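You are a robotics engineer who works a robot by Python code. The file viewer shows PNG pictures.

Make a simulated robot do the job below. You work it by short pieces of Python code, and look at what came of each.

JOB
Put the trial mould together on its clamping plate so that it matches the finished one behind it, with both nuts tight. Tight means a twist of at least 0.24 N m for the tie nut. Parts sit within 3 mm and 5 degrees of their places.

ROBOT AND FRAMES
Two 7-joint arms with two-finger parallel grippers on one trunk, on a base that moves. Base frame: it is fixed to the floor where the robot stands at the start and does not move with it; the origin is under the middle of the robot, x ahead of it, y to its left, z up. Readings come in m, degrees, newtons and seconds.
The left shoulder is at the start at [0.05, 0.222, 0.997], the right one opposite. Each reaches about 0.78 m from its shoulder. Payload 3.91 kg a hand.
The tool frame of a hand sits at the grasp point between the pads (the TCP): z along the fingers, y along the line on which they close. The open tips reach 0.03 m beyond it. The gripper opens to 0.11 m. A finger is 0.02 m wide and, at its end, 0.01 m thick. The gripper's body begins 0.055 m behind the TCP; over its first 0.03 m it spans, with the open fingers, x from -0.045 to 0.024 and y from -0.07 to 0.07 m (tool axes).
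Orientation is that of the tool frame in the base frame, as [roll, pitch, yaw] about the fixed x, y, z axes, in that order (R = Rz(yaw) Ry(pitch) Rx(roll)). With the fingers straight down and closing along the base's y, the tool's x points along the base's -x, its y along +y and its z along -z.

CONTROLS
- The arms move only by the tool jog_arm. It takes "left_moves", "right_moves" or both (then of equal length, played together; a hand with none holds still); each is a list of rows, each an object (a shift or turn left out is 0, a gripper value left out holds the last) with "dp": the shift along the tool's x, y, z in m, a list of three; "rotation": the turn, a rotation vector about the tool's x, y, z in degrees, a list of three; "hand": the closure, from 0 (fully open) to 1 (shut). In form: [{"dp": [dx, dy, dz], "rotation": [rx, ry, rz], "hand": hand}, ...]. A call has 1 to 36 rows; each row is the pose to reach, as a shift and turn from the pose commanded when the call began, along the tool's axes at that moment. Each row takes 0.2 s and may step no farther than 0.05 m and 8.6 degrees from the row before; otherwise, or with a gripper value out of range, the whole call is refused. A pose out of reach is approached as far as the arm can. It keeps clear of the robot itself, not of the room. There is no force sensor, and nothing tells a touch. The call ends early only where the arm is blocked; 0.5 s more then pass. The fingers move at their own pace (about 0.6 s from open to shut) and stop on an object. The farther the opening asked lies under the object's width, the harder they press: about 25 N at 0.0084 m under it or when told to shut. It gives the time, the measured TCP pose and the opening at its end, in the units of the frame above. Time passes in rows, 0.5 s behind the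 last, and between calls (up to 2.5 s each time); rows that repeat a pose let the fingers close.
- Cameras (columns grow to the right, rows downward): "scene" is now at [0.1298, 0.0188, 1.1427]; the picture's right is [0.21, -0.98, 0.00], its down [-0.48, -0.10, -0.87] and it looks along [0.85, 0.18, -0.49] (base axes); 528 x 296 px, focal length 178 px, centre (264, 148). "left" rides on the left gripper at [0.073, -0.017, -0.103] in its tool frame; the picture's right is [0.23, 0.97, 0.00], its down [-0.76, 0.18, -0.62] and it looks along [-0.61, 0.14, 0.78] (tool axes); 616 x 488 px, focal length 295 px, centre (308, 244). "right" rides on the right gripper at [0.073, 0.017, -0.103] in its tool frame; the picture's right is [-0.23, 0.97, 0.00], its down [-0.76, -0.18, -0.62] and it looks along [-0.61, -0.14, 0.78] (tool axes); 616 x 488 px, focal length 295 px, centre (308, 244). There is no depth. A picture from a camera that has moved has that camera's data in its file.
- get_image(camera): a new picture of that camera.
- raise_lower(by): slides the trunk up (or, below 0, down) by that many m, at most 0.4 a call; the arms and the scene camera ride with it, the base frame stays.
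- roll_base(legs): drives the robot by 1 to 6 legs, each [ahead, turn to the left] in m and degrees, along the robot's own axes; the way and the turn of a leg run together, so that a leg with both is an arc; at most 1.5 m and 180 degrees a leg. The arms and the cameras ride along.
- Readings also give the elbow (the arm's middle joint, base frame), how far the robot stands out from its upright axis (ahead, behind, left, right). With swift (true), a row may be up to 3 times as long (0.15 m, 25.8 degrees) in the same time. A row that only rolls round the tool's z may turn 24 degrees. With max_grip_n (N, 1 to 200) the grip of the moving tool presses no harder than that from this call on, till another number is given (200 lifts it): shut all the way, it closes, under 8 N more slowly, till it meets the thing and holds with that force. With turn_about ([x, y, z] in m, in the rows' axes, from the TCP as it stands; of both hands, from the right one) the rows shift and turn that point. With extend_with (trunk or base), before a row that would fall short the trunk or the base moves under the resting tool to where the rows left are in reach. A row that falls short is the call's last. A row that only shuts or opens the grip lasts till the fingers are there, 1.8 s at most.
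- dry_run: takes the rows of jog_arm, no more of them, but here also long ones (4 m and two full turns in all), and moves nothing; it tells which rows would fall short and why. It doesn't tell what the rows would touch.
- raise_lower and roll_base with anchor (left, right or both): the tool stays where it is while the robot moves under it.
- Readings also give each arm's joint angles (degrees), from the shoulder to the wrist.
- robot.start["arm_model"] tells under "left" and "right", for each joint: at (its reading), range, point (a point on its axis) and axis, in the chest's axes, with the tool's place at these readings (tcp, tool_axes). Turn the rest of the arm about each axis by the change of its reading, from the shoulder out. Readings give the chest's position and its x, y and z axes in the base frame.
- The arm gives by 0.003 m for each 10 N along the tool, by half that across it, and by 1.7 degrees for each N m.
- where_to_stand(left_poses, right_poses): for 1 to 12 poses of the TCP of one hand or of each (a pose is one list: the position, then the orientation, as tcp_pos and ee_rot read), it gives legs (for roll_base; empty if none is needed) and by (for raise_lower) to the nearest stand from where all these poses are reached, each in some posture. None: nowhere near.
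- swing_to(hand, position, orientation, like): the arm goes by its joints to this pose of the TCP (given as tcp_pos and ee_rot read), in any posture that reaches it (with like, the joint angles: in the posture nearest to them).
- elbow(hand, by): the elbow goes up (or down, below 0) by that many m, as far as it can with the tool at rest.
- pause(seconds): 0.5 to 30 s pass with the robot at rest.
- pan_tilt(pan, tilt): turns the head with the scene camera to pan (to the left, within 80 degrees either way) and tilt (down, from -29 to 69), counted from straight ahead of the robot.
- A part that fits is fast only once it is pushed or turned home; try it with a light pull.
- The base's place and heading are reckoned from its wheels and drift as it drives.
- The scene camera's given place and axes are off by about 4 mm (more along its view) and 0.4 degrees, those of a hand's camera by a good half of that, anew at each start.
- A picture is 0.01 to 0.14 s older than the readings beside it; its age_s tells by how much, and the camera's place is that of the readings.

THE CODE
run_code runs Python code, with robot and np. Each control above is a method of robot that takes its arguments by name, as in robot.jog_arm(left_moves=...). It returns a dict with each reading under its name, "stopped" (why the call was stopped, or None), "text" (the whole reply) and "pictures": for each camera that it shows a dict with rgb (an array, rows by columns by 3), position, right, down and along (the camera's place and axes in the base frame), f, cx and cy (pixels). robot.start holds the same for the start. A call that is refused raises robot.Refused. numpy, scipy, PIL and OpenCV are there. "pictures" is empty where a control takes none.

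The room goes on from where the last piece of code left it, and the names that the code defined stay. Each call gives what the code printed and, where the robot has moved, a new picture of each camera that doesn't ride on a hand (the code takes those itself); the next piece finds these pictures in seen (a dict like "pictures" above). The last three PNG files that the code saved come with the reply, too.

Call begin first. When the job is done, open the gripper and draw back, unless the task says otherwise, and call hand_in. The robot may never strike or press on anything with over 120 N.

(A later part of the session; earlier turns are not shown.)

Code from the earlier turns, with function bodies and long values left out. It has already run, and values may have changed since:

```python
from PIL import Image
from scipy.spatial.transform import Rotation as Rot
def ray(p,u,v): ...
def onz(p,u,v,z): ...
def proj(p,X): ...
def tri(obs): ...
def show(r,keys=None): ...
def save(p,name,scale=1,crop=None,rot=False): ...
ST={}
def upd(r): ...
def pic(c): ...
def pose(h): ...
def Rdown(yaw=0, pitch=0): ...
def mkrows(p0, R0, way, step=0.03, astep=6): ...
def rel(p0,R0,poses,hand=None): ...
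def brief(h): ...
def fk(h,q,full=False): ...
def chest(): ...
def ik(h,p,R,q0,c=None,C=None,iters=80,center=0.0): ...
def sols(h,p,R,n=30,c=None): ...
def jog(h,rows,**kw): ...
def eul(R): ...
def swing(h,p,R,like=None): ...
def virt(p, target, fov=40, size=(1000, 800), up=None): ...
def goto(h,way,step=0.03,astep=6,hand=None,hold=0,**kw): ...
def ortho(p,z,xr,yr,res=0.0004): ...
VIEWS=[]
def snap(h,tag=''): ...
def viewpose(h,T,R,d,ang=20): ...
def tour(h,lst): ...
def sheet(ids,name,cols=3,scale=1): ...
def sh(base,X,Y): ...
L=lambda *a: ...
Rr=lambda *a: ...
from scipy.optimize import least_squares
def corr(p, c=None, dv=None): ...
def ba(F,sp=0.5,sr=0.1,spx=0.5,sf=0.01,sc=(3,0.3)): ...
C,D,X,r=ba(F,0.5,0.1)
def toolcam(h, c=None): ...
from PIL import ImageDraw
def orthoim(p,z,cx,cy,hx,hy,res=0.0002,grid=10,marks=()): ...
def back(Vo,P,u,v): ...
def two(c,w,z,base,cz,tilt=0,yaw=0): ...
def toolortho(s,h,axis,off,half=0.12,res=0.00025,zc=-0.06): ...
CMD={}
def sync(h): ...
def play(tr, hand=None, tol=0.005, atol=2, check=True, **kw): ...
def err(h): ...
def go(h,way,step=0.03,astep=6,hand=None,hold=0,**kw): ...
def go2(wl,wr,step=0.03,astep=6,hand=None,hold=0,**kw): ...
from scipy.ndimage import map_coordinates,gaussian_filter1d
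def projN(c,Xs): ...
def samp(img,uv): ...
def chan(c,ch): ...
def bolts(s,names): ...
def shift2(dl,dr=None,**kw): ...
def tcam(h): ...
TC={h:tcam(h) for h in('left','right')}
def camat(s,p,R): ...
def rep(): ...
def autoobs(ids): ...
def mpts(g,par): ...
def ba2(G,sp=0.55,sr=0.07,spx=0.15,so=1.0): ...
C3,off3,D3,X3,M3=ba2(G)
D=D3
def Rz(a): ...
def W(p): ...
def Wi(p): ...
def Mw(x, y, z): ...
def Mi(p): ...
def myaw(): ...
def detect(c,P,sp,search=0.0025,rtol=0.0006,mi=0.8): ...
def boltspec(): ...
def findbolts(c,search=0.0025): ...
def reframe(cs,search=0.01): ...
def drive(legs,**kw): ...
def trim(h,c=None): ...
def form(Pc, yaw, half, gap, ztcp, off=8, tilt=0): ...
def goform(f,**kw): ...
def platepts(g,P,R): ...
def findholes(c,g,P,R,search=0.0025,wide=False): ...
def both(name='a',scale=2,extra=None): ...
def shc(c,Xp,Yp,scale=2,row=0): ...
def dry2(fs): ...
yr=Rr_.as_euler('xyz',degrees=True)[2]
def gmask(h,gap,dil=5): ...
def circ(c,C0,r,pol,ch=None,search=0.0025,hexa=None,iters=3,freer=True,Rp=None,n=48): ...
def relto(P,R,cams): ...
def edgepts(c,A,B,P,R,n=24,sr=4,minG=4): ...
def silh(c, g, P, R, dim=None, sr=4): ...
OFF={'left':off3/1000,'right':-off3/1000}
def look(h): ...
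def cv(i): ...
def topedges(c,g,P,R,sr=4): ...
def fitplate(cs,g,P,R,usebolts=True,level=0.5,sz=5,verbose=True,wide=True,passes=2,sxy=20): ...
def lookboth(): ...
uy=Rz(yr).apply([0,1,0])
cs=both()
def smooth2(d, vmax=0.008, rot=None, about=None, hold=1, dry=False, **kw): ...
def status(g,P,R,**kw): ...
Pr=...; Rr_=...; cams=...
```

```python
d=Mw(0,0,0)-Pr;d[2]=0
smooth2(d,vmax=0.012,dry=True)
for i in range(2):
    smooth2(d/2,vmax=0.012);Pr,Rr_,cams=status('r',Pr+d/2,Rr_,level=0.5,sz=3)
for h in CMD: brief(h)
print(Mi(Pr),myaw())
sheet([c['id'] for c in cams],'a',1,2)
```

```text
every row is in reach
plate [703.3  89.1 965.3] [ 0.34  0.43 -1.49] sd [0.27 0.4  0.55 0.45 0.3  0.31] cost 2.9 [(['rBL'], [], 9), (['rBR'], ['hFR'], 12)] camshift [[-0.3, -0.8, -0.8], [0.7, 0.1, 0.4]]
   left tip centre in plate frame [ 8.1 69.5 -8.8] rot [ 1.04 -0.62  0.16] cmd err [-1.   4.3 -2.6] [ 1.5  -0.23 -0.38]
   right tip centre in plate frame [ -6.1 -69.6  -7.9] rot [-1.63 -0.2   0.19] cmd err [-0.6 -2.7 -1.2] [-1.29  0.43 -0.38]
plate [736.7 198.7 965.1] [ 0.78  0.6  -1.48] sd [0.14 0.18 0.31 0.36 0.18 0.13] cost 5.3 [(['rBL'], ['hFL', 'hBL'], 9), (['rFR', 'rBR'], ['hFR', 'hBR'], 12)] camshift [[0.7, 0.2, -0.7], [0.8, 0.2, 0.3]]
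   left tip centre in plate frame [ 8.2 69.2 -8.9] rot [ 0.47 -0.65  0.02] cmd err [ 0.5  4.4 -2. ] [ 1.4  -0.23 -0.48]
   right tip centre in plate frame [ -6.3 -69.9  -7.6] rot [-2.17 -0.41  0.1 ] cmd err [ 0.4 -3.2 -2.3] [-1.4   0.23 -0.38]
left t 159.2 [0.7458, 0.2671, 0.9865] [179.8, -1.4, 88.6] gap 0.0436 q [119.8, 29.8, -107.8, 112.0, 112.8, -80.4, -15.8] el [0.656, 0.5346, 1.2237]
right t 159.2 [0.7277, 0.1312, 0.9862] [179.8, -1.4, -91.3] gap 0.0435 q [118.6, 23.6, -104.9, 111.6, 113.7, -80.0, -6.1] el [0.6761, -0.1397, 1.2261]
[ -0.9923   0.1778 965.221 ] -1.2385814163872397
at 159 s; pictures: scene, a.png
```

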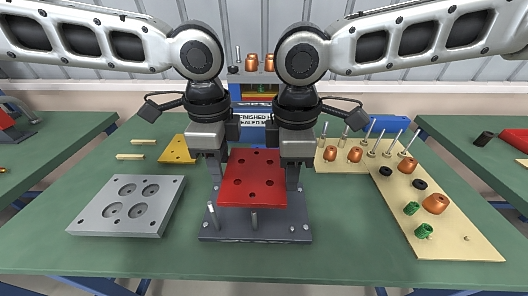

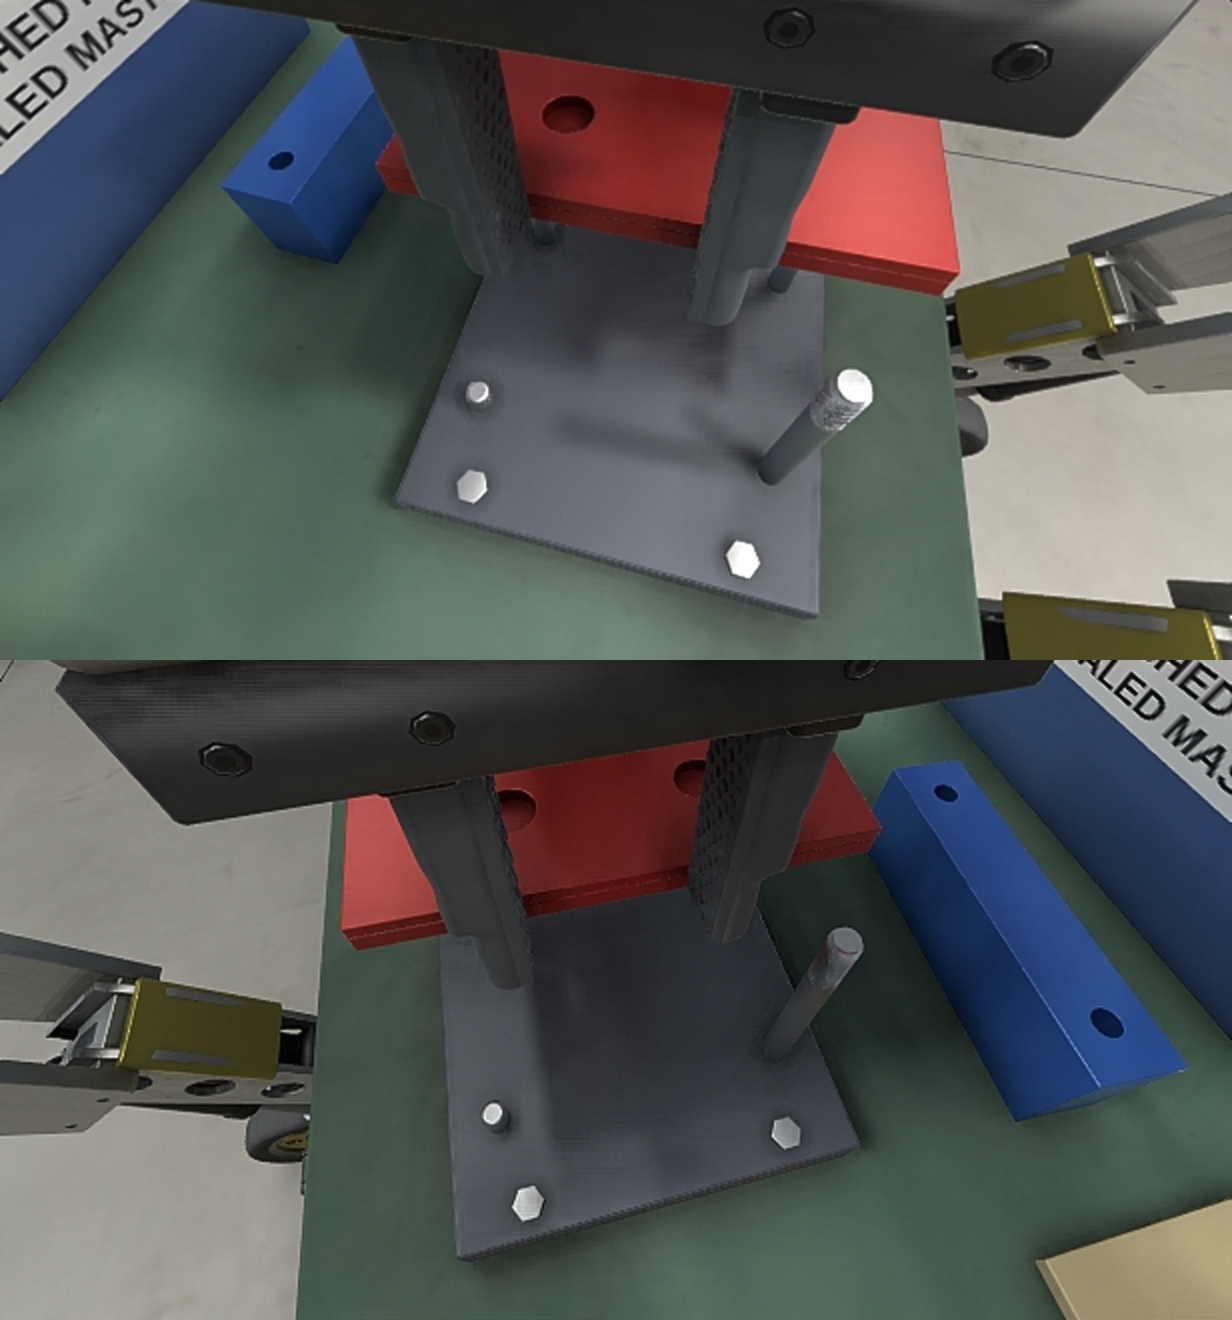

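```python
def align(g,P,R,z,tgt=(0,0),n=3,tolp=0.3,tola=0.2,gain_tilt=0.7,**kw):
    for i in range(n):
        m=Mi(P);e=(Rz(myaw()).inv()*R).as_rotvec(degrees=True)
        print('  off',np.round(m[:2]-tgt,2),'z',round(m[2],1),'rot',np.round(e,2))
        if np.linalg.norm(m[:2]-tgt)<tolp and abs(e[2])<tola and abs(m[2]-z)<1.0 and np.abs(e[:2]).max()<0.6: break
        d=Mw(*tgt,z)-P;rot=-e*[gain_tilt,gain_tilt,1]
        smooth2(d,rot=rot,about=P,vmax=0.006)
        P,R,cams=status(g,P+d,Rot.from_rotvec(np.radians(rot))*R,**kw)
    else: print('  off',np.round(Mi(P)[:2]-tgt,2),'z',round(Mi(P)[2],1),'rot',np.round((Rz(myaw()).inv()*R).as_rotvec(degrees=True),2))
    return P,R
Pr,Rr_=align('r',Pr,Rr_,927,level=0.5,sz=3,gain_tilt=0.5)
cs=both();save(pic('scene'),'b',5,crop=(180,110,340,260))
```

```text
off [-0.99  0.18] z 965.2 rot [ 0.78  0.6  -0.25]
plate [737.9 198.9 926.7] [ 0.16  0.45 -1.16] sd [0.13 0.17 0.26 0.3  0.17 0.12] cost 4.4 [(['rBL'], ['hFL', 'hBL'], 9), (['rFR', 'rBR'], ['hFR', 'hBR'], 12)] camshift [[-0.0, -0.7, 0.3], [0.3, 0.0, -1.1]]
   left tip centre in plate frame [ 8.1 69.2 -8.9] rot [ 0.84 -0.56  0.08] cmd err [ 1.   4.6 -2.8] [ 1.49  0.08 -0.42]
   right tip centre in plate frame [ -6.2 -69.8  -7.6] rot [-1.77 -0.42  0.1 ] cmd err [ 1.2 -3.9 -2.8] [-1.31  0.43 -0.43]
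  off [0.12 0.33] z 926.8 rot [0.16 0.45 0.08]
plate [737.7 199.1 926.6] [ 0.83  0.19 -1.29] sd [0.12 0.17 0.24 0.33 0.16 0.11] cost 5.2 [(['rBL'], ['hFL', 'hBL'], 9), (['rFR', 'rBR'], ['hFR', 'hBR'], 12)] camshift [[0.2, -0.8, -0.3], [-0.0, 0.7, 0.6]]
   left tip centre in plate frame [ 8.2 69.  -9.1] rot [ 0.01 -0.6   0.03] cmd err [ 1.   5.2 -3.4] [ 1.36  0.11 -0.44]
   right tip centre in plate frame [ -6.2 -69.8  -7.4] rot [-2.47 -0.27  0.22] cmd err [ 1.2 -3.5 -3.3] [-1.23  0.45 -0.45]
  off [-0.02  0.55] z 926.7 rot [ 0.83  0.19 -0.05]
plate [738.1 198.  926.7] [ 0.47  0.15 -1.26] sd [0.12 0.16 0.25 0.31 0.16 0.12] cost 3.7 [(['rBL'], ['hFL', 'hBL'], 9), (['rFR', 'rBR'], ['hFR', 'hBR'], 12)] camshift [[0.5, -0.7, 0.8], [0.4, -0.1, 0.2]]
   left tip centre in plate frame [ 8.1 69.  -9. ] rot [ 0.26 -0.64  0.06] cmd err [ 1.2  5.9 -2.6] [ 1.68  0.11 -0.49]
   right tip centre in plate frame [ -6.2 -69.7  -7.4] rot [-2.43 -0.42  0.14] cmd err [ 1.3 -3.2 -2.9] [-1.12  0.55 -0.5 ]
  off [ 0.38 -0.53] z 926.8 rot [ 0.47  0.15 -0.02]
at 163 s; pictures: scene, a.png, b.png
```

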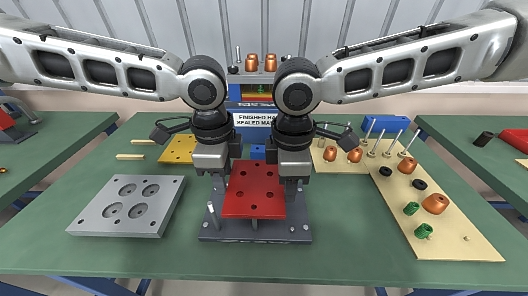

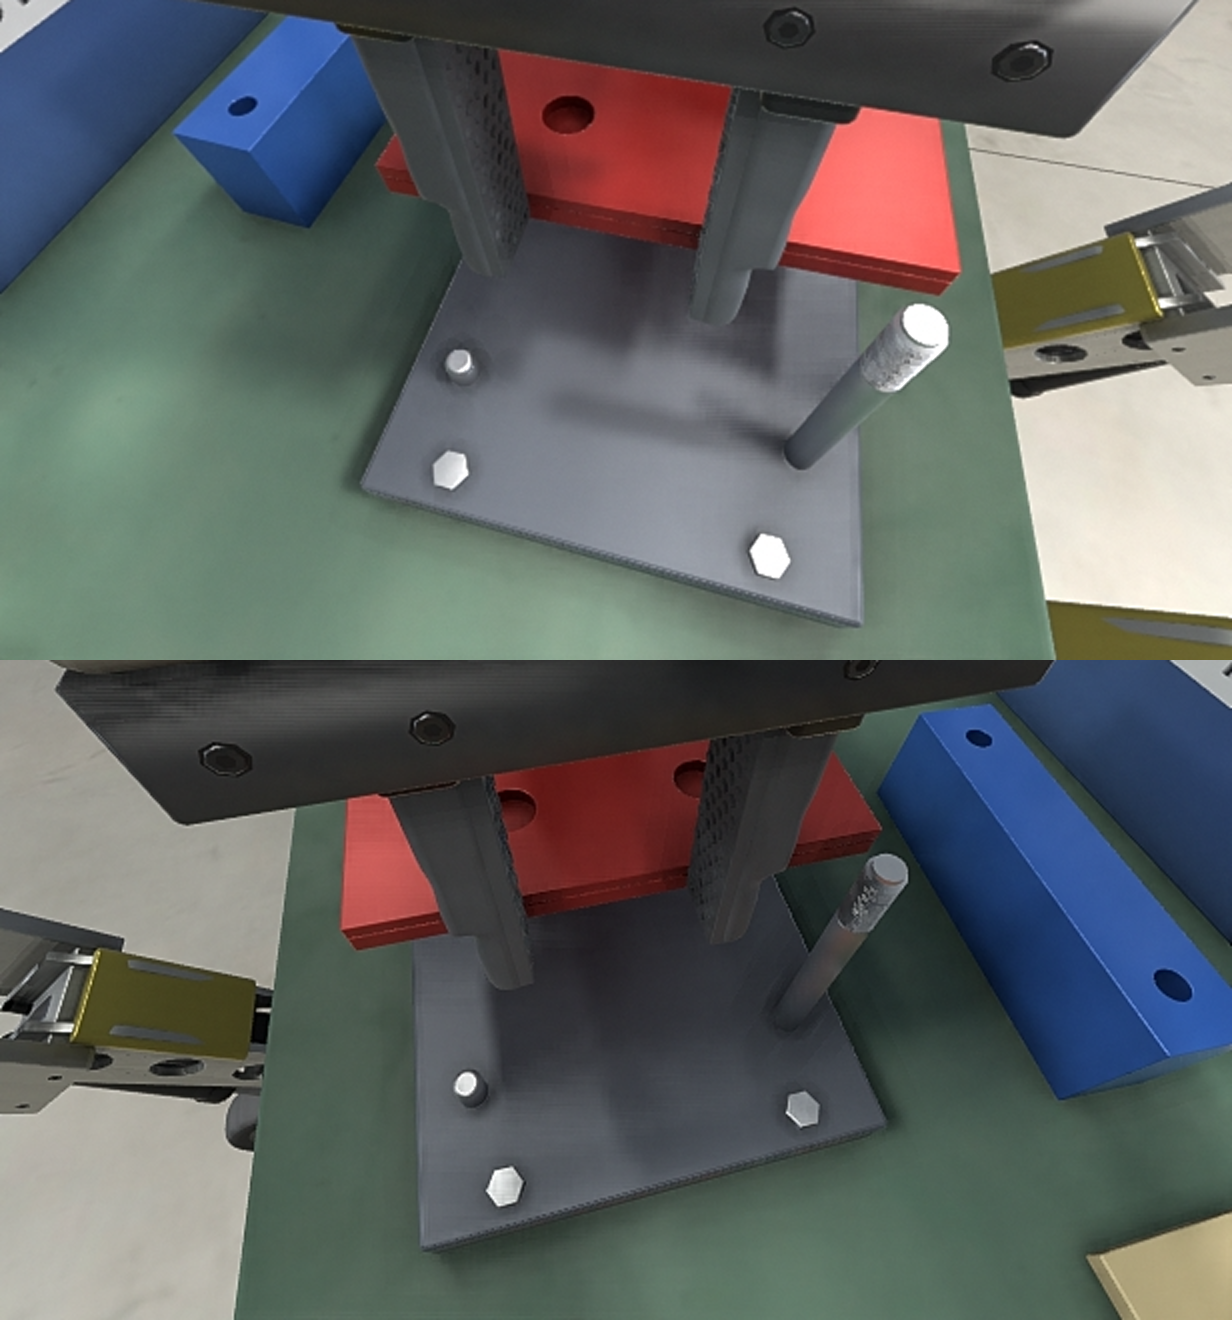

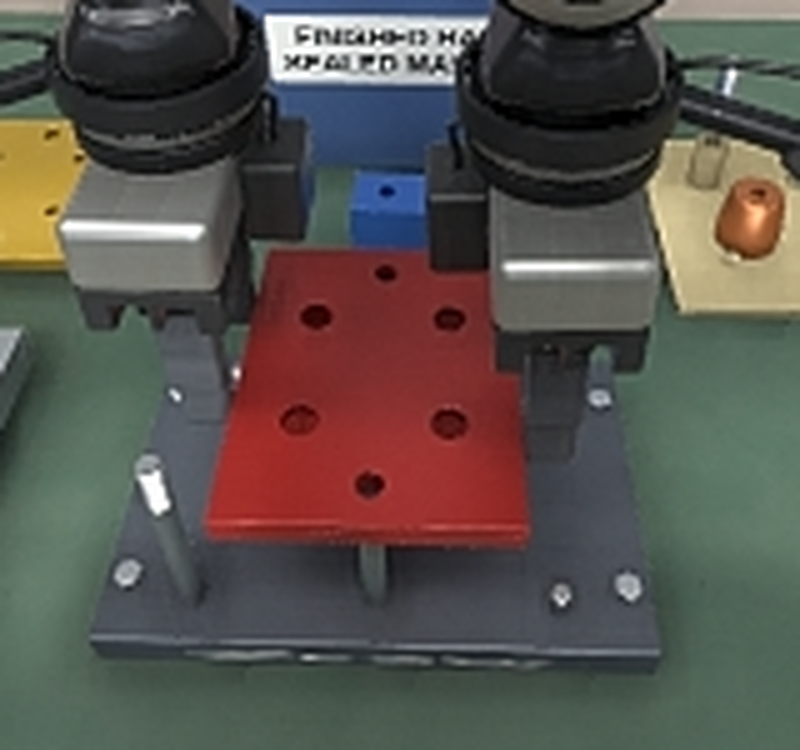

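```python
def stepdown(g,P,R,dz,corr_=1.0,tgt=(0,0),**kw):
    m=Mi(P);d=(Mw(*tgt,m[2])-P)*corr_;d[2]=-dz
    smooth2(d,vmax=0.004 if dz<0.008 else 0.008)
    P2,R2,cams=fitplate(lookboth(),g,P+d,R,verbose=False,**kw);m=Mi(P2);e=(Rz(myaw()).inv()*R2).as_rotvec(degrees=True)
    tips=[np.round(R2.inv().apply(c['tcp']+c['R'].apply([0,0,0.0295])-P2)*1000,1) for c in cams]
    print('at',np.round(m,1),'rot',np.round(e,2),'lag',round((P2[2]-P[2]+dz)*1000,1),'tips',*tips,'err',err('left')[0],err('right')[0])
    return P2,R2,(P2[2]-P[2]+dz)*1000,e
for dz in(0.004,0.003,0.003,0.005):
    Pr,Rr_,lag,e=stepdown('r',Pr,Rr_,dz,corr_=0.7,level=0.7,sz=3)
    if lag>1.6 or np.abs(e[:2]).max()>1.5: print('hang');break
save(pic('scene'),'b',5,crop=(180,110,340,260))
```

```text
at [ -0.2   0.4 923.5] rot [ 0.31  0.16 -0.03] lag 0.7 tips [ 8.1 69.  -9. ] [ -6.2 -69.7  -7.5] err [ 0.7  6.  -2.1] [ 1.8 -2.4 -3. ]
at [  0.1   0.1 920.4] rot [ 0.29  0.07 -0.2 ] lag -0.0 tips [ 8.1 69.  -9.1] [ -6.1 -69.8  -7.4] err [ 0.4  4.9 -2.9] [ 0.4 -2.9 -2.1]
at [  0.   -0.2 918.1] rot [ 0.26  0.12 -0.15] lag 0.6 tips [ 8.1 69.  -9. ] [ -6.2 -69.8  -7.4] err [ 0.6  5.5 -2.4] [ 2.2 -2.8 -1.7]
at [  0.3  -0.2 912.7] rot [ 0.79  0.   -0.14] lag -0.4 tips [ 8.1 68.9 -9.3] [ -6.2 -69.8  -7.3] err [ 1.5  4.4 -0.9] [ 1.8 -3.1 -2. ]
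at 166 s; pictures: scene, b.png
```

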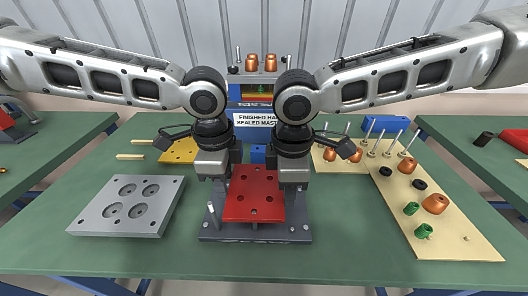

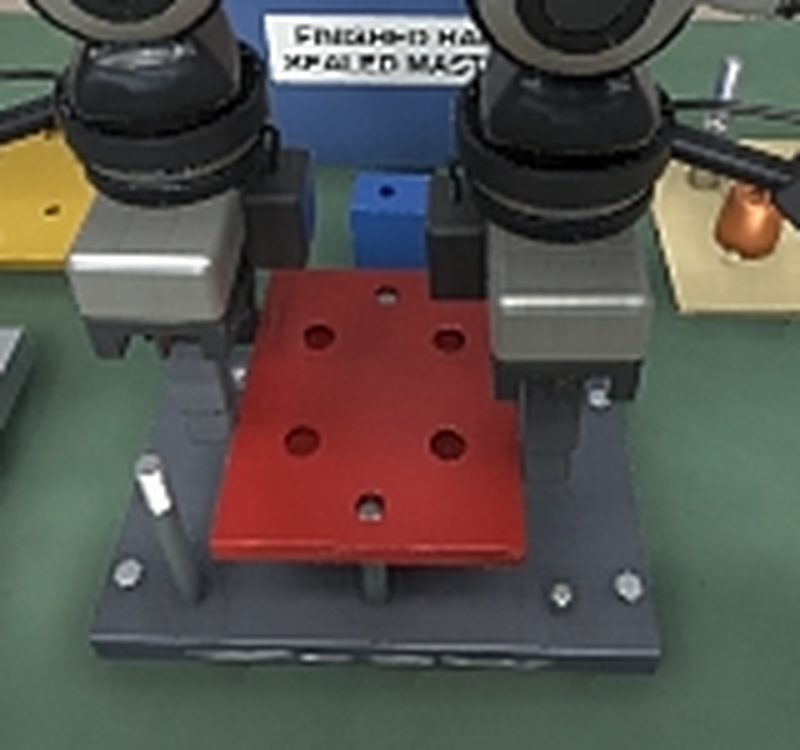

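```python
for dz in(0.015,0.015,0.012,0.01,0.006):
    Pr,Rr_,lag,e=stepdown('r',Pr,Rr_,dz,corr_=0.7,level=0.7,sz=3)
    if lag>2 or np.abs(e[:2]).max()>1.5: print('hang');break
cs=both()
```

```text
at [ -0.3  -0.2 897.2] rot [0.37 0.19 0.09] lag -0.5 tips [ 7.9 69.1 -8.8] [ -6.2 -69.6  -7.5] err [ 0.4  5.2 -2.8] [ 0.2 -2.9 -2.7]
at [ -0.3   0.  882.7] rot [0.03 0.31 0.18] lag 0.5 tips [ 8.  69.2 -8.8] [ -6.2 -69.6  -7.5] err [ 0.5  4.6 -2. ] [ 1.4 -3.3 -0.6]
at [  0.3   0.  869.9] rot [ 0.11  0.24 -0.05] lag -0.8 tips [ 7.9 69.  -8.6] [ -6.2 -69.7  -7.6] err [-0.2  4.3 -2.7] [ 0.2 -3.  -2.9]
at [  0.2  -0.2 860.4] rot [ 0.11  0.21 -0.04] lag 0.5 tips [ 7.9 69.1 -8.7] [ -6.  -69.5  -7.5] err [ 1.1  4.2 -1.8] [ 1.  -3.3 -2.5]
at [ -0.   -0.3 854.4] rot [0.12 0.3  0.01] lag -0.0 tips [ 8.  69.1 -8.7] [ -6.1 -69.5  -7.6] err [-0.8  5.2 -1.9] [ 0.7 -3.  -3.7]
at 170 s; pictures: scene, a.png
```

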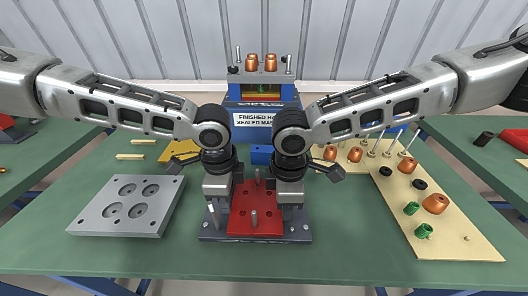

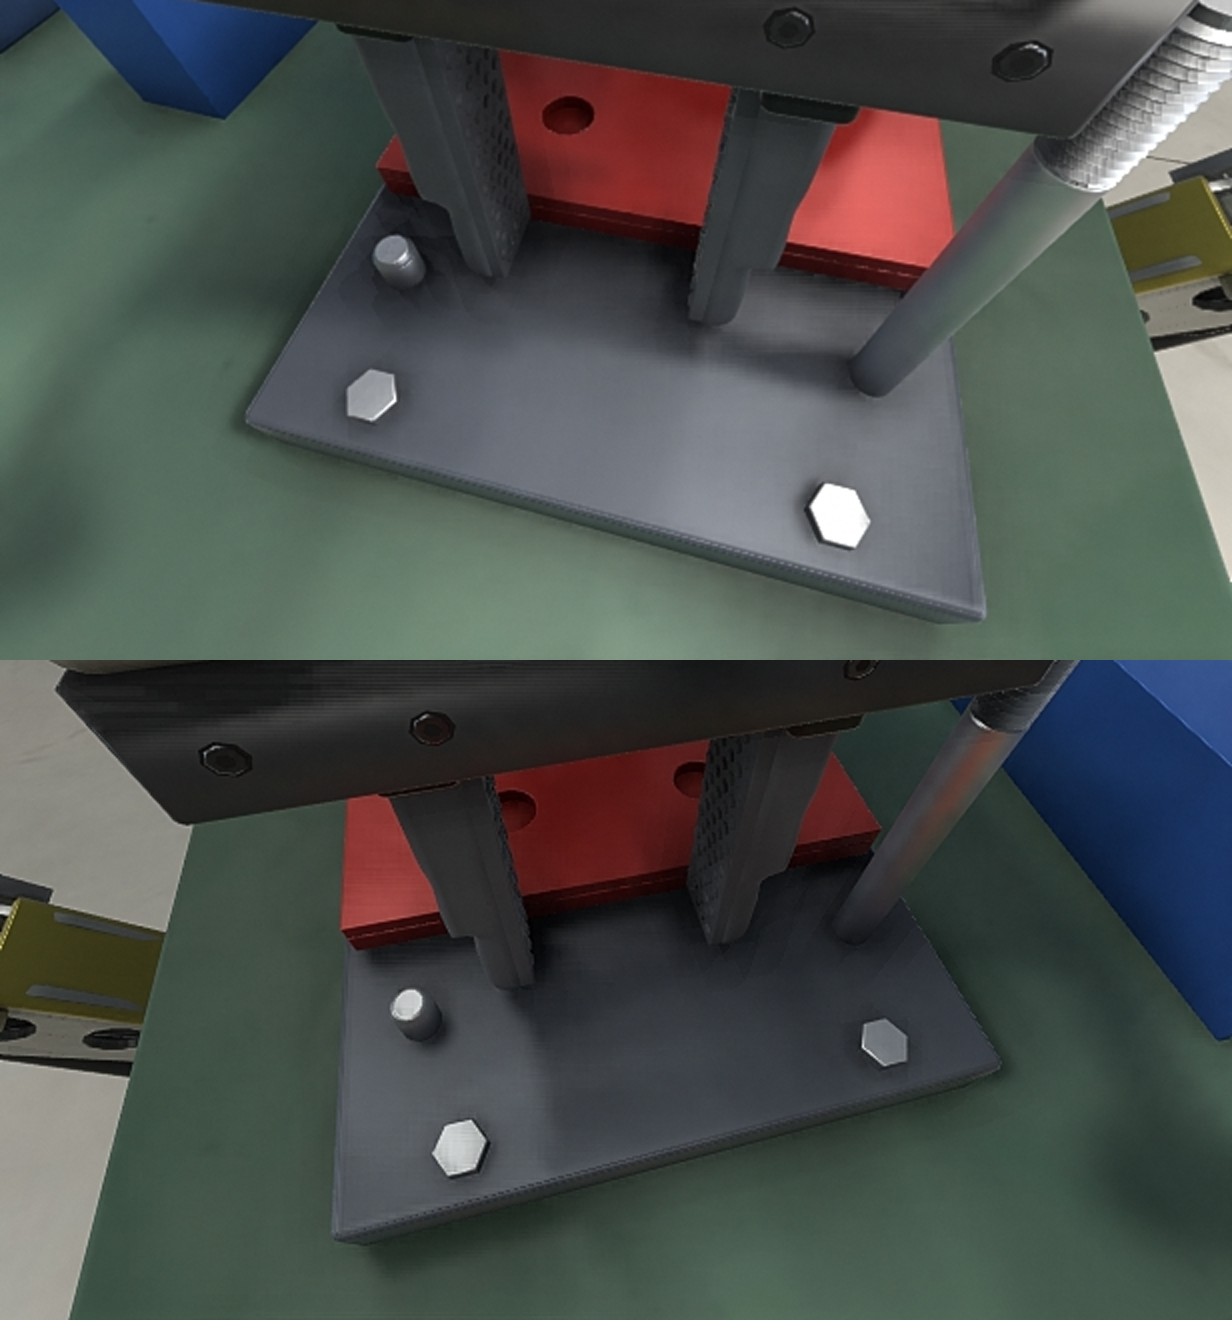

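```python
for dz in(0.003,0.0025):
    Pr,Rr_,lag,e=stepdown('r',Pr,Rr_,dz,corr_=0.7,level=0.7,sz=3)
uy=Rz(myaw()).apply([0,1,0])
shift2(uy*0.004,-uy*0.004,step=0.001,hold=1,tol=0.013)
shift2(uy*0.005,-uy*0.005,step=0.002,hold=1,tol=0.013)
Pr,Rr_,cams=status('r',Pr,Rr_,level=0.02,sz=3);print(Mi(Pr))
smooth2([0,0,0.13],vmax=0.02)
cs=both();Pr,Rr_,cams=fitplate(cs,'r',Pr,Rr_,level=0.02,sz=3);print(Mi(Pr),myaw())
```

```text
at [ -0.3  -0.1 851.8] rot [ 0.21  0.02 -0.01] lag 0.4 tips [ 7.9 69.1 -8.7] [ -6.1 -69.6  -7.6] err [ 0.4  3.1 -1.3] [ 0.5 -3.7 -2. ]
at [ -0.   -0.1 851.3] rot [ 0.04 -0.25 -0.1 ] lag 2.0 tips [ 7.8 69.2 -8.6] [ -6.1 -69.5  -7.6] err [-0.5  5.8  1.3] [ 0.3 -3.6 -0. ]
plate [737.8 198.5 850.9] [-0.  -0.  -1.1] sd [0.08 0.23 0.19 0.02 0.02 0.12] cost 2.8 [(['rBL'], ['hFL', 'hBL'], 6), ([], ['hFR', 'hBR'], 10)] camshift [[0.7, -0.2, -0.3], [-0.2, -0.4, 1.1]]
   left tip centre in plate frame [ 8.2 73.3 -8.8] rot [-0.74 -0.5  -0.06] cmd err [1.1 0.3 0. ] [ 0.18  0.13 -0.49]
   right tip centre in plate frame [ -5.9 -72.4  -8. ] rot [-0.69 -0.6   0.29] cmd err [ 1.3  1.9 -0.2] [ 0.18  0.13 -0.19]
[  0.0717  -0.0688 851.003 ]
plate [737.8 199.  851.3] [ 0.   -0.   -1.18] sd [0.1  0.12 0.22 0.02 0.02 0.09] cost 36.2 [(['rFL', 'rBL', 'rBR'], ['hFL', 'hBL', 'hBR'], 50), (['rBL', 'rFR', 'rBR'], ['hBL', 'hFR', 'hBR'], 35)] camshift [[0.6, -0.2, -0.3], [-0.4, 0.5, 0.1]]
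[  0.0389   0.4384 851.3656] -1.2385814163872397
at 176 s; pictures: scene, a.png
```

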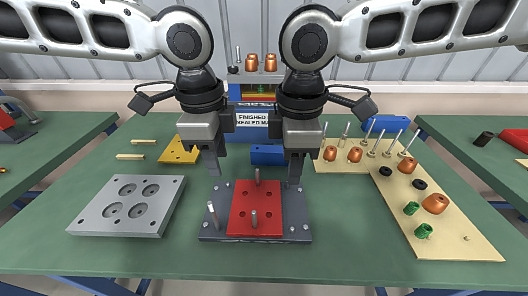

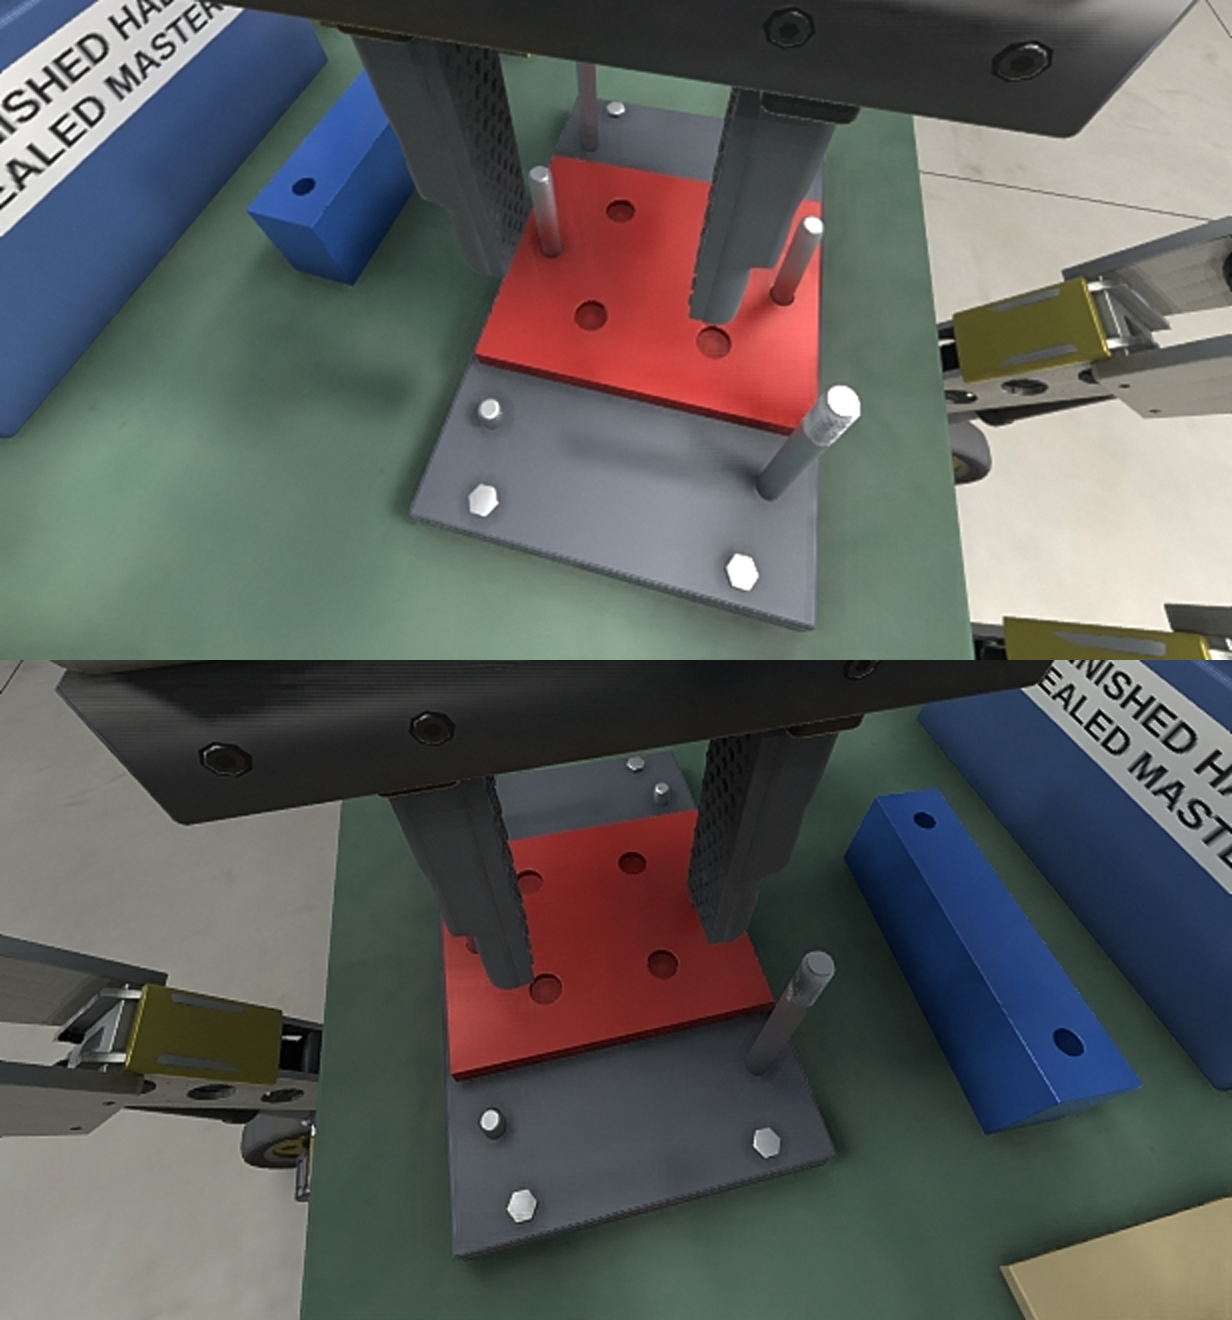

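```python
sync('left');sync('right')
go2([([0.74,0.38,1.04],Rdown(-90))],[([0.76,-0.05,1.04],Rdown(30))])
ids=[]
for p,yaw,pit in[([0.89,-0.2,1.01],0,15),([0.93,-0.12,1.01],-35,20),([0.90,-0.27,1.01],30,20)]:
    R=Rdown(yaw,pit);q,e,el,m=ik('right',p,R,ST['right_joint angles'],center=0.3);print(np.round(q),e,m)
    go('right',[(p,R)],hand=0.0,hold=1);ids.append(look('right'))
PV=ids
ims=[virt(c,[0.97,-0.21,0.87],50,(600,800)) for c in PV]
Image.fromarray(np.hstack([v['rgb'] for v in ims])).save('a.png')
```

```text
[101.  62. -87.  86.  88. -89.  24.] 2.6504001652132916e-16 25.755047954291754
[105.  46. -95.  84.  81. -91.  72.] 1.8516806502044154e-16 24.471467451195707
[ 95.  66. -79.  71.  95. -87. -24.] 1.884036628200342e-16 27.916265503263503
at 185 s; pictures: scene, a.png
```

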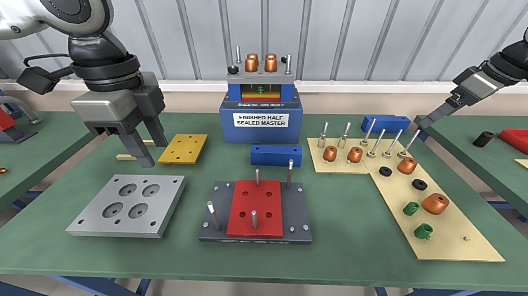

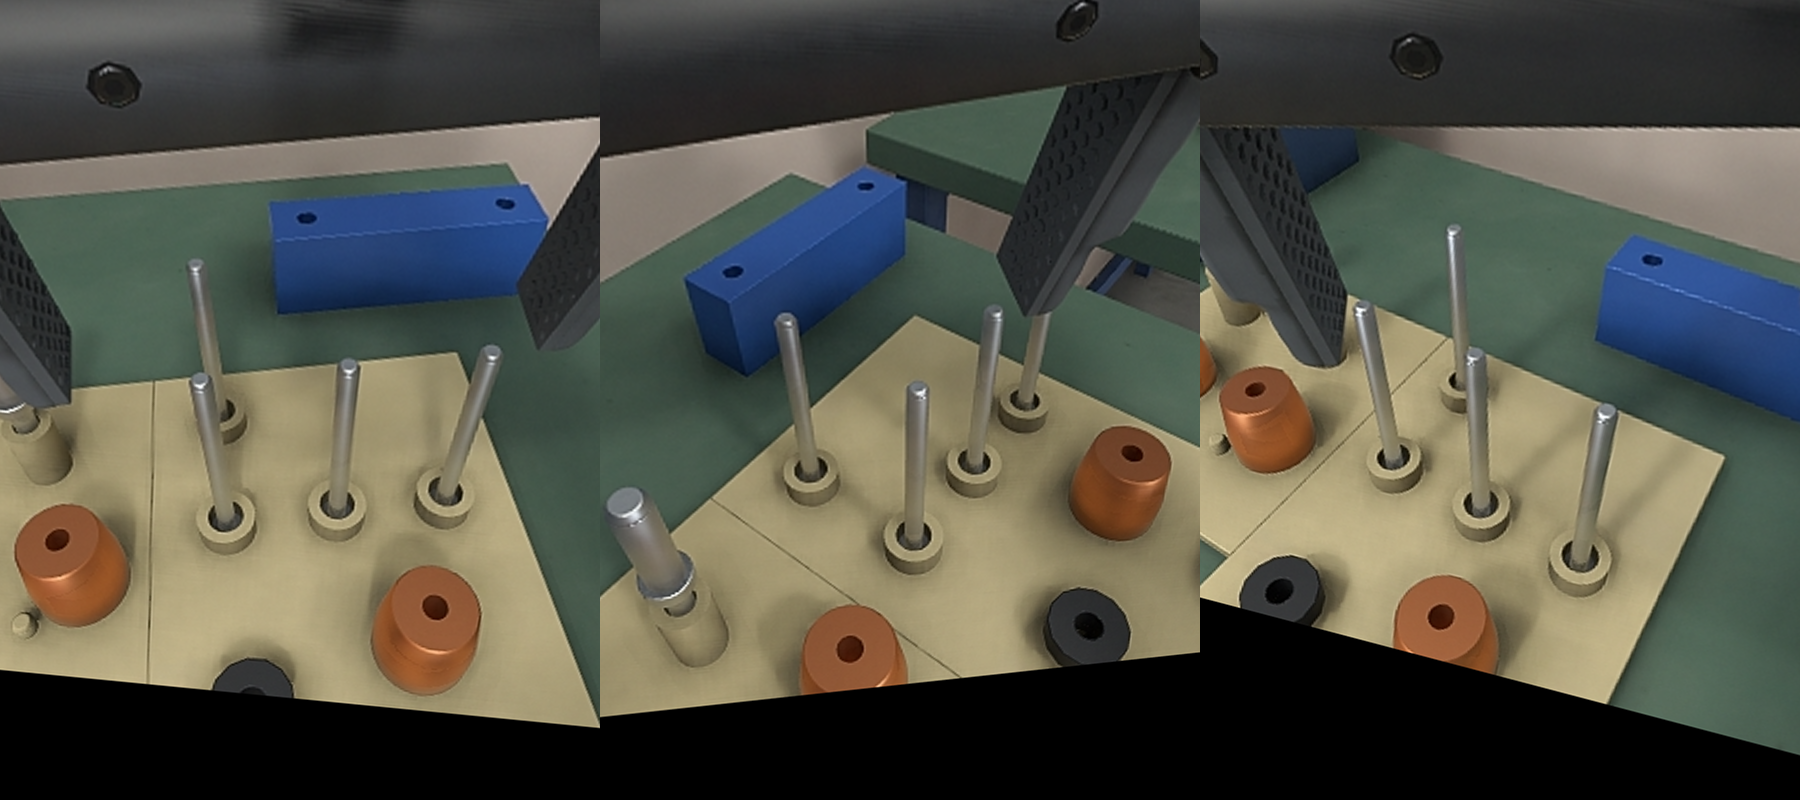

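```python
def T3(*pts): return tri([(ims[int(x//600)],x%600,y) for x,y in pts])
PT={}
for k,pts in dict(e1=[(195,264),(785,318),(1454,230)],e2=[(200,378),(918,387),(1362,307)],e3=[(349,364),(993,311),(1476,353)],e4=[(492,351),(1606,410)],
  k2=[(226,520),(914,539),(1394,462)],k3=[(336,507),(972,463),(1481,507)],k4=[(443,493),(1023,403),(1581,557)],k1=[(811,471),(1465,385)],
  b2L=[(306,218),(733,272),(1652,260)],b2R=[(505,204),(865,186)],c2=[(57,540),(850,649),(1255,390)],c3=[(435,607),(1132,453),(1441,617)]).items():
    P,res=T3(*pts);PT[k]=P;print(k,np.round(P*1000,1),np.abs(res).max())
print(np.round(T3((458,353),(915,317),(1724,455))[0]*1000,1))
```

```text
e1 [ 995.2 -172.2  932. ] 1.9
e2 [ 935.1 -170.9  932.1] 1.0
e3 [ 934.9 -220.9  931.6] 3.1
e4 [ 932.1 -270.8  933.5] 2.5
k2 [ 934.9 -170.9  835.9] 2.2
k3 [ 934.4 -220.9  836.5] 3.3
k4 [ 933.8 -271.   836.5] 2.7
k1 [ 996.  -172.9  836.9] 0.0
b2L [1097.  -232.1  875.6] 1.9
b2R [1095.4 -349.8  873.5] 0.6
c2 [ 918.6 -107.4  867.4] 2.8
c3 [ 871.6 -243.8  867.3] 2.8
[1026.5 -307.5  827. ]
at 185 s; pictures: none, as the robot has not moved
```

```python
OBS=(np.array([0.757,0.345,0.985]),Rdown(-90,45))
go('left',[OBS],hand=0.0,hold=1)
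def hv(gap): return float(np.clip(1-gap/0.11,0,1))
def grip(h,val,n=3,**kw): return play({h:[CMD[h]]*n},hand=val,**kw)
def mark(c,pts,name,target=None,fov=40,size=(800,800),r=4):
    V=virt(c,target if target is not None else pts[0],fov,size);im=Image.fromarray(V['rgb']);d=ImageDraw.Draw(im)
    for p in pts:
        u,v=proj(V,p);d.line([(u-r,v),(u+r,v)],fill='red');d.line([(u,v-r),(u,v+r)],fill='red')
    V['marked']=np.array(im)
    if name: im.save(name+'.png')
    return V
def side(Vs,name='a'): Image.fromarray(np.hstack([v.get('marked',v['rgb']) for v in Vs])).save(name+'.png')
PINS={'e2':np.array([935,-171,932])/1000,'e3':np.array([934.5,-221,932])/1000,'e4':np.array([933.5,-271,932])/1000,'e1':np.array([995.3,-172.3,932])/1000}
Rp=Rdown(0,10)
def pinpose(top,R=Rp,up=0): return np.array(top)+[0,0,-0.017+up]-R.apply([0,0,0.015])
top=PINS['e2']
go('right',[(pinpose(top,up=0.07),Rp)],hand=hv(0.03),hold=1);trim('right')
go('right',[(pinpose(top,up=0.04),Rp)],hold=1);c=look('right');print(err('right'))
cl=look('left');print(findbolts(cl))
side([mark(c,[top],None,fov=40),mark(cl,[Mw(28,-30,851.3),Mw(-28,30,851.3),Mw(-58,80,941)],None,target=Mw(0,0,890),fov=50)])
```

```text
(array([-1.2,  0. ,  0.7]), array([-0.1 , -0.1 ,  0.18]))
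{'hBL': array([392.5734,  30.1321])}
at 190 s; pictures: scene, a.png
```

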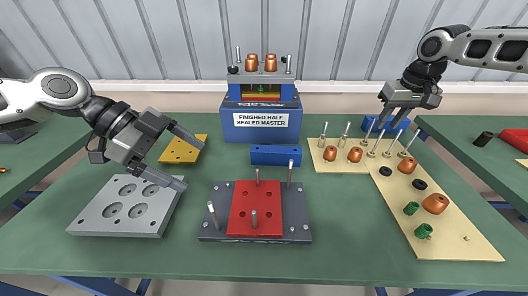

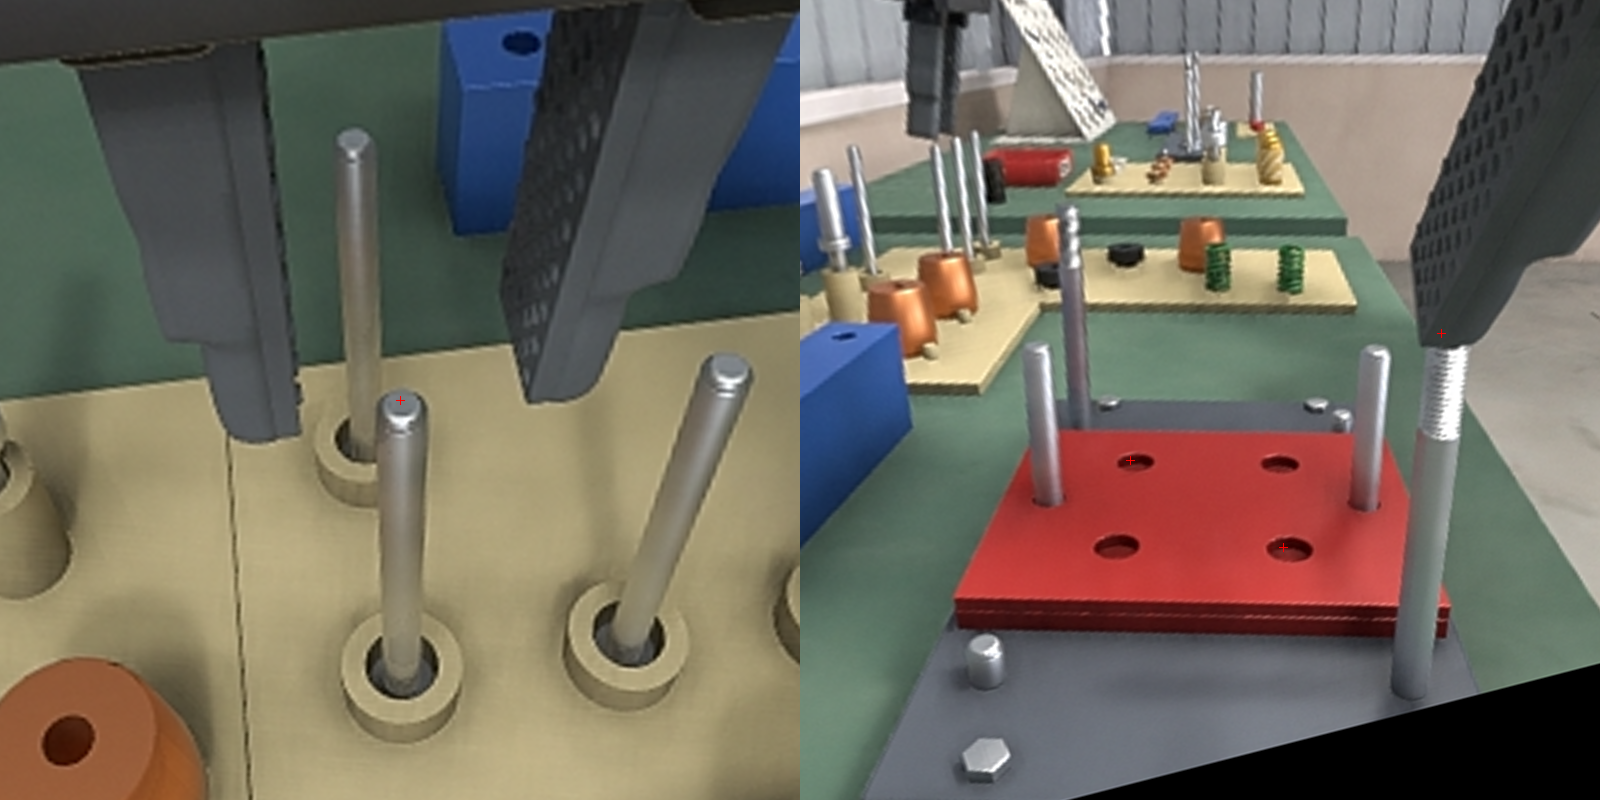

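```python
def rodline(c,A,B,r,search=4,n=30,cap=25,ch=None):
    t=np.linspace(0,1,n)[:,None];Pw=np.array(A)*(1-t)+np.array(B)*t;uv=projN(c,Pw)
    ax=np.array(B)-np.array(A);ax=ax/np.linalg.norm(ax);lat=np.cross(Pw-c['position'],ax);lat/=np.linalg.norm(lat,axis=1)[:,None]
    d=uv[-1]-uv[0];d/=np.linalg.norm(d);nn=np.array([-d[1],d[0]])
    r=np.array(r)*np.ones(n);rp=np.abs((projN(c,Pw+lat*r[:,None])-projN(c,Pw-lat*r[:,None]))@nn)/2
    Sx=np.arange(-(rp.max()+search+2),rp.max()+search+2,0.125);S=uv[:,None]+Sx[None,:,None]*nn;g=0
    chs=[c['rgb'][...,k].astype(float) for k in range(3)] if ch is None else [chan(c,ch)]
    for im in chs: g=g+(gaussian_filter1d(samp(im,S),4,axis=1,order=1,mode='nearest')*8)**2
    g=cap*np.tanh(np.sqrt(g)/cap/2)
    vis=(S[...,1]>1)&(S[...,0]>1)&(S[...,0]<615)&(S[...,1]<380)
    if 'mask' in c: vis&=samp(c['mask'].astype(float),S)<0.5
    ok=vis.all(1)
    if ok.sum()<5: return None
    o=np.arange(-search,search+1e-6,0.05)
    sc=np.array([np.sqrt(np.interp(o-rp[i],Sx,g[i])+1)+np.sqrt(np.interp(o+rp[i],Sx,g[i])+1) for i in range(n)])[ok]
    tt=((uv-uv[0])@d)[ok];t0,t1=tt.min(),tt.max();tt=(tt-t0)/(t1-t0);m=len(o)
    I,J=np.meshgrid(np.arange(m),np.arange(m),indexing='ij');tot=np.zeros((m,m))
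    for s,w in zip(sc,tt): tot+=s[np.round(I*(1-w)+J*w).astype(int)]
    i,j=np.unravel_index(tot.argmax(),tot.shape);idx=np.where(ok)[0]
    return dict(a=uv[idx[0]]+o[i]*nn,b=uv[idx[-1]]+o[j]*nn,Pa=Pw[idx[0]],Pb=Pw[idx[-1]],off=(round(o[i],2),round(o[j],2)),score=round(tot.max()/ok.sum(),2),n=int(ok.sum()))
def rodplane(c,l):
    _,da=ray(c,*l['a']);_,db=ray(c,*l['b']);nrm=np.cross(da,db);return nrm/np.linalg.norm(nrm),np.array(c['position'])
def latoff(c,l,P):
    # horizontal shift that brings P into the plane of the seen axis
    nrm,o=rodplane(c,l);nh=np.array([nrm[0],nrm[1],0]);return -nh*((np.array(P)-o)@nrm)/(nh@nh)
l=rodline(c,top-[0,0,0.005],top-[0,0,0.09],0.003);print(l,latoff(c,l,top)*1000,latoff(c,l,top-[0,0,0.09])*1000)
go('right',[(pinpose(top),Rp)],step=0.01,hold=1);c=look('right');print(err('right'))
l=rodline(c,top-[0,0,0.005],top-[0,0,0.09],0.003);print(l,latoff(c,l,top)*1000,latoff(c,l,top-[0,0,0.09])*1000)
print('pin in tool',c['R'].inv().apply(top-[0,0,0.017]+latoff(c,l,top)-c['tcp'])*1000)
side([mark(c,[top,top-[0,0,0.096]],None,target=top-[0,0,0.03],fov=45)])
```

```text
{'a': array([305.7477, 178.0006]), 'b': array([301.6123, 109.0547]), 'Pa': array([ 0.935, -0.171,  0.927]), 'Pb': array([ 0.935, -0.171,  0.842]), 'off': (np.float64(-2.45), np.float64(-1.75)), 'score': np.float64(6.49), 'n': 30} [-0.2391 -1.3292 -0.    ] [-0.2294 -1.2754 -0.    ]
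(array([ 1. , -1.4, -1.6]), array([ 0. , -0.1,  0.2]))
{'a': array([310.2181, 224.6017]), 'b': array([303.7474, 130.4403]), 'Pa': array([ 0.935, -0.171,  0.927]), 'Pb': array([ 0.935, -0.171,  0.842]), 'off': (np.float64(-2.55), np.float64(-1.75)), 'score': np.float64(6.37), 'n': 30} [-0.1936 -1.1255 -0.    ] [-0.1891 -1.0993 -0.    ]
pin in tool [ 2.4295  0.9971 13.6402]
at 191 s; pictures: scene, a.png
```

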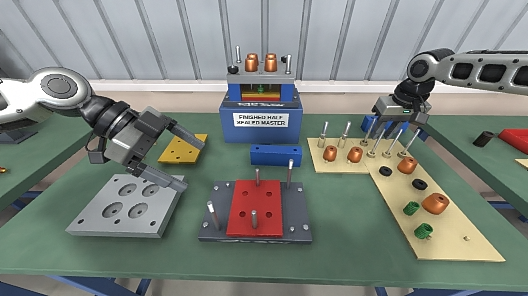

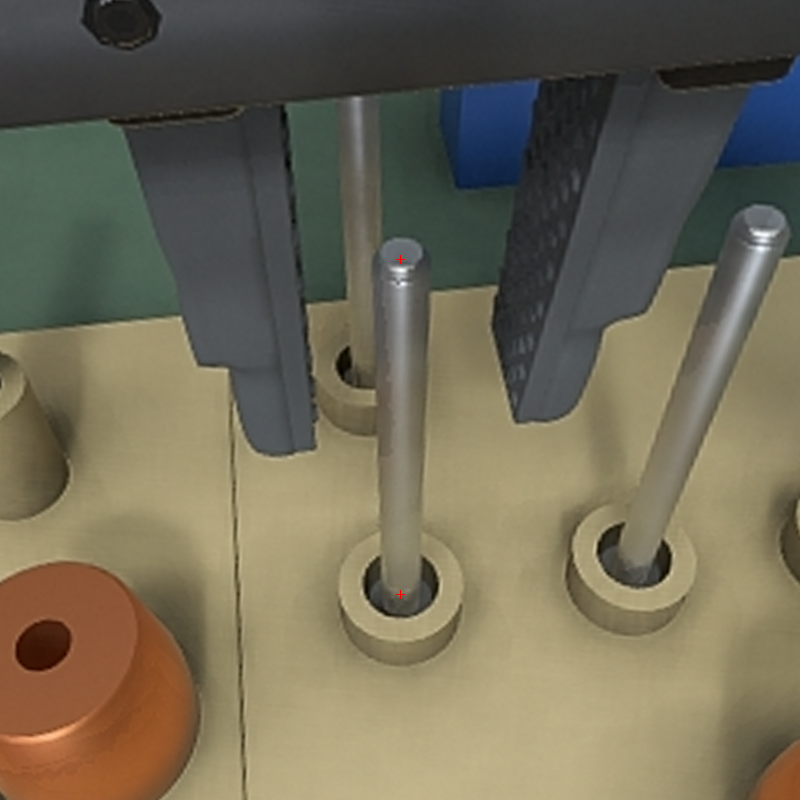

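```python
for r in np.arange(0.003,0.0045,0.00015):
    l=rodline(c,top-[0,0,0.005],top-[0,0,0.08],r);print(round(r*2000,1),l['off'],l['score'])
for nm,A,B in(('rod',Mw(56,0,856),Mw(56,0,903)),('rod',Mw(-56,0,856),Mw(-56,0,903)),('stud',Mw(-58,80,845),Mw(-58,80,910))):
    print(nm,[(round(r*2000,1),float(rodline(cl,A,B,r)['score'])) for r in np.arange(0.0036,0.0052,0.00015)])
```

```text
6.0 (np.float64(-2.65), np.float64(-1.6)) 6.38
6.3 (np.float64(-2.25), np.float64(-1.4)) 6.22
6.6 (np.float64(-2.15), np.float64(-0.95)) 6.01
6.9 (np.float64(-1.75), np.float64(-0.95)) 5.76
7.2 (np.float64(-0.6), np.float64(-0.0)) 6.24
7.5 (np.float64(-0.4), np.float64(-0.05)) 7.08
7.8 (np.float64(-0.35), np.float64(-0.15)) 7.43
8.1 (np.float64(-0.3), np.float64(-0.1)) 7.29
8.4 (np.float64(-0.15), np.float64(-0.2)) 6.73
8.7 (np.float64(0.9), np.float64(-0.55)) 5.85
rod [(np.float64(7.2), 8.0), (np.float64(7.5), 7.77), (np.float64(7.8), 7.54), (np.float64(8.1), 7.91), (np.float64(8.4), 8.14), (np.float64(8.7), 8.28), (np.float64(9.0), 8.34), (np.float64(9.3), 8.35), (np.float64(9.6), 8.3), (np.float64(9.9), 8.18), (np.float64(10.2), 7.97)]
rod [(np.float64(7.2), 7.49), (np.float64(7.5), 7.51), (np.float64(7.8), 7.46), (np.float64(8.1), 7.33), (np.float64(8.4), 7.16), (np.float64(8.7), 7.2), (np.float64(9.0), 7.42), (np.float64(9.3), 7.59), (np.float64(9.6), 7.68), (np.float64(9.9), 7.73), (np.float64(10.2), 7.73)]
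stud [(np.float64(7.2), 6.28), (np.float64(7.5), 6.29), (np.float64(7.8), 6.28), (np.float64(8.1), 6.21), (np.float64(8.4), 6.1), (np.float64(8.7), 6.25), (np.float64(9.0), 6.58), (np.float64(9.3), 7.0), (np.float64(9.6), 7.52), (np.float64(9.9), 7.89), (np.float64(10.2), 8.01)]
at 191 s; pictures: none, as the robot has not moved
```

```python
RP=0.00395
grip('right',1.0,n=4,max_grip_n=15);brief('right')
c=look('right');l=rodline(c,top-[0,0,0.035],top-[0,0,0.09],RP);print(l['off'],l['score'])
HELD=dict(top=c['R'].inv().apply(top-c['tcp']),ax=c['R'].inv().apply([0,0,-1]))
print(HELD)
go('right',[(CMD['right'][0]+[0,0,0.02],CMD['right'][1])],step=0.005)
go('right',[(CMD['right'][0]+[0,0,0.11],CMD['right'][1])],step=0.02,hold=1);brief('right')
c=look('right')
def heldpt(c,d): return c['tcp']+c['R'].apply(HELD['top']+HELD['ax']*d)
side([mark(c,[heldpt(c,0.102),heldpt(c,0.107)],None,target=heldpt(c,0.07),fov=35)])
```

```text
right t 193.2 [0.9333, -0.1723, 0.9281] [180.0, 10.1, -179.8] gap 0.0075 q [111.4, 48.0, -122.2, 73.5, 104.8, -69.7, 20.9] el [0.6266, -0.2519, 1.1635]
(np.float64(-2.5), np.float64(-1.95)) 7.98
{'top': array([-0.0009,  0.002 , -0.0031]), 'ax': array([ 0.1757, -0.0032,  0.9844])}
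right t 196.3 [0.9322, -0.1736, 1.0597] [180.0, 10.1, -179.8] gap 0.0075 q [123.0, 44.4, -118.7, 65.6, 109.8, -85.9, 16.6] el [0.6193, -0.2395, 1.2095]
at 196 s; pictures: scene, a.png
```

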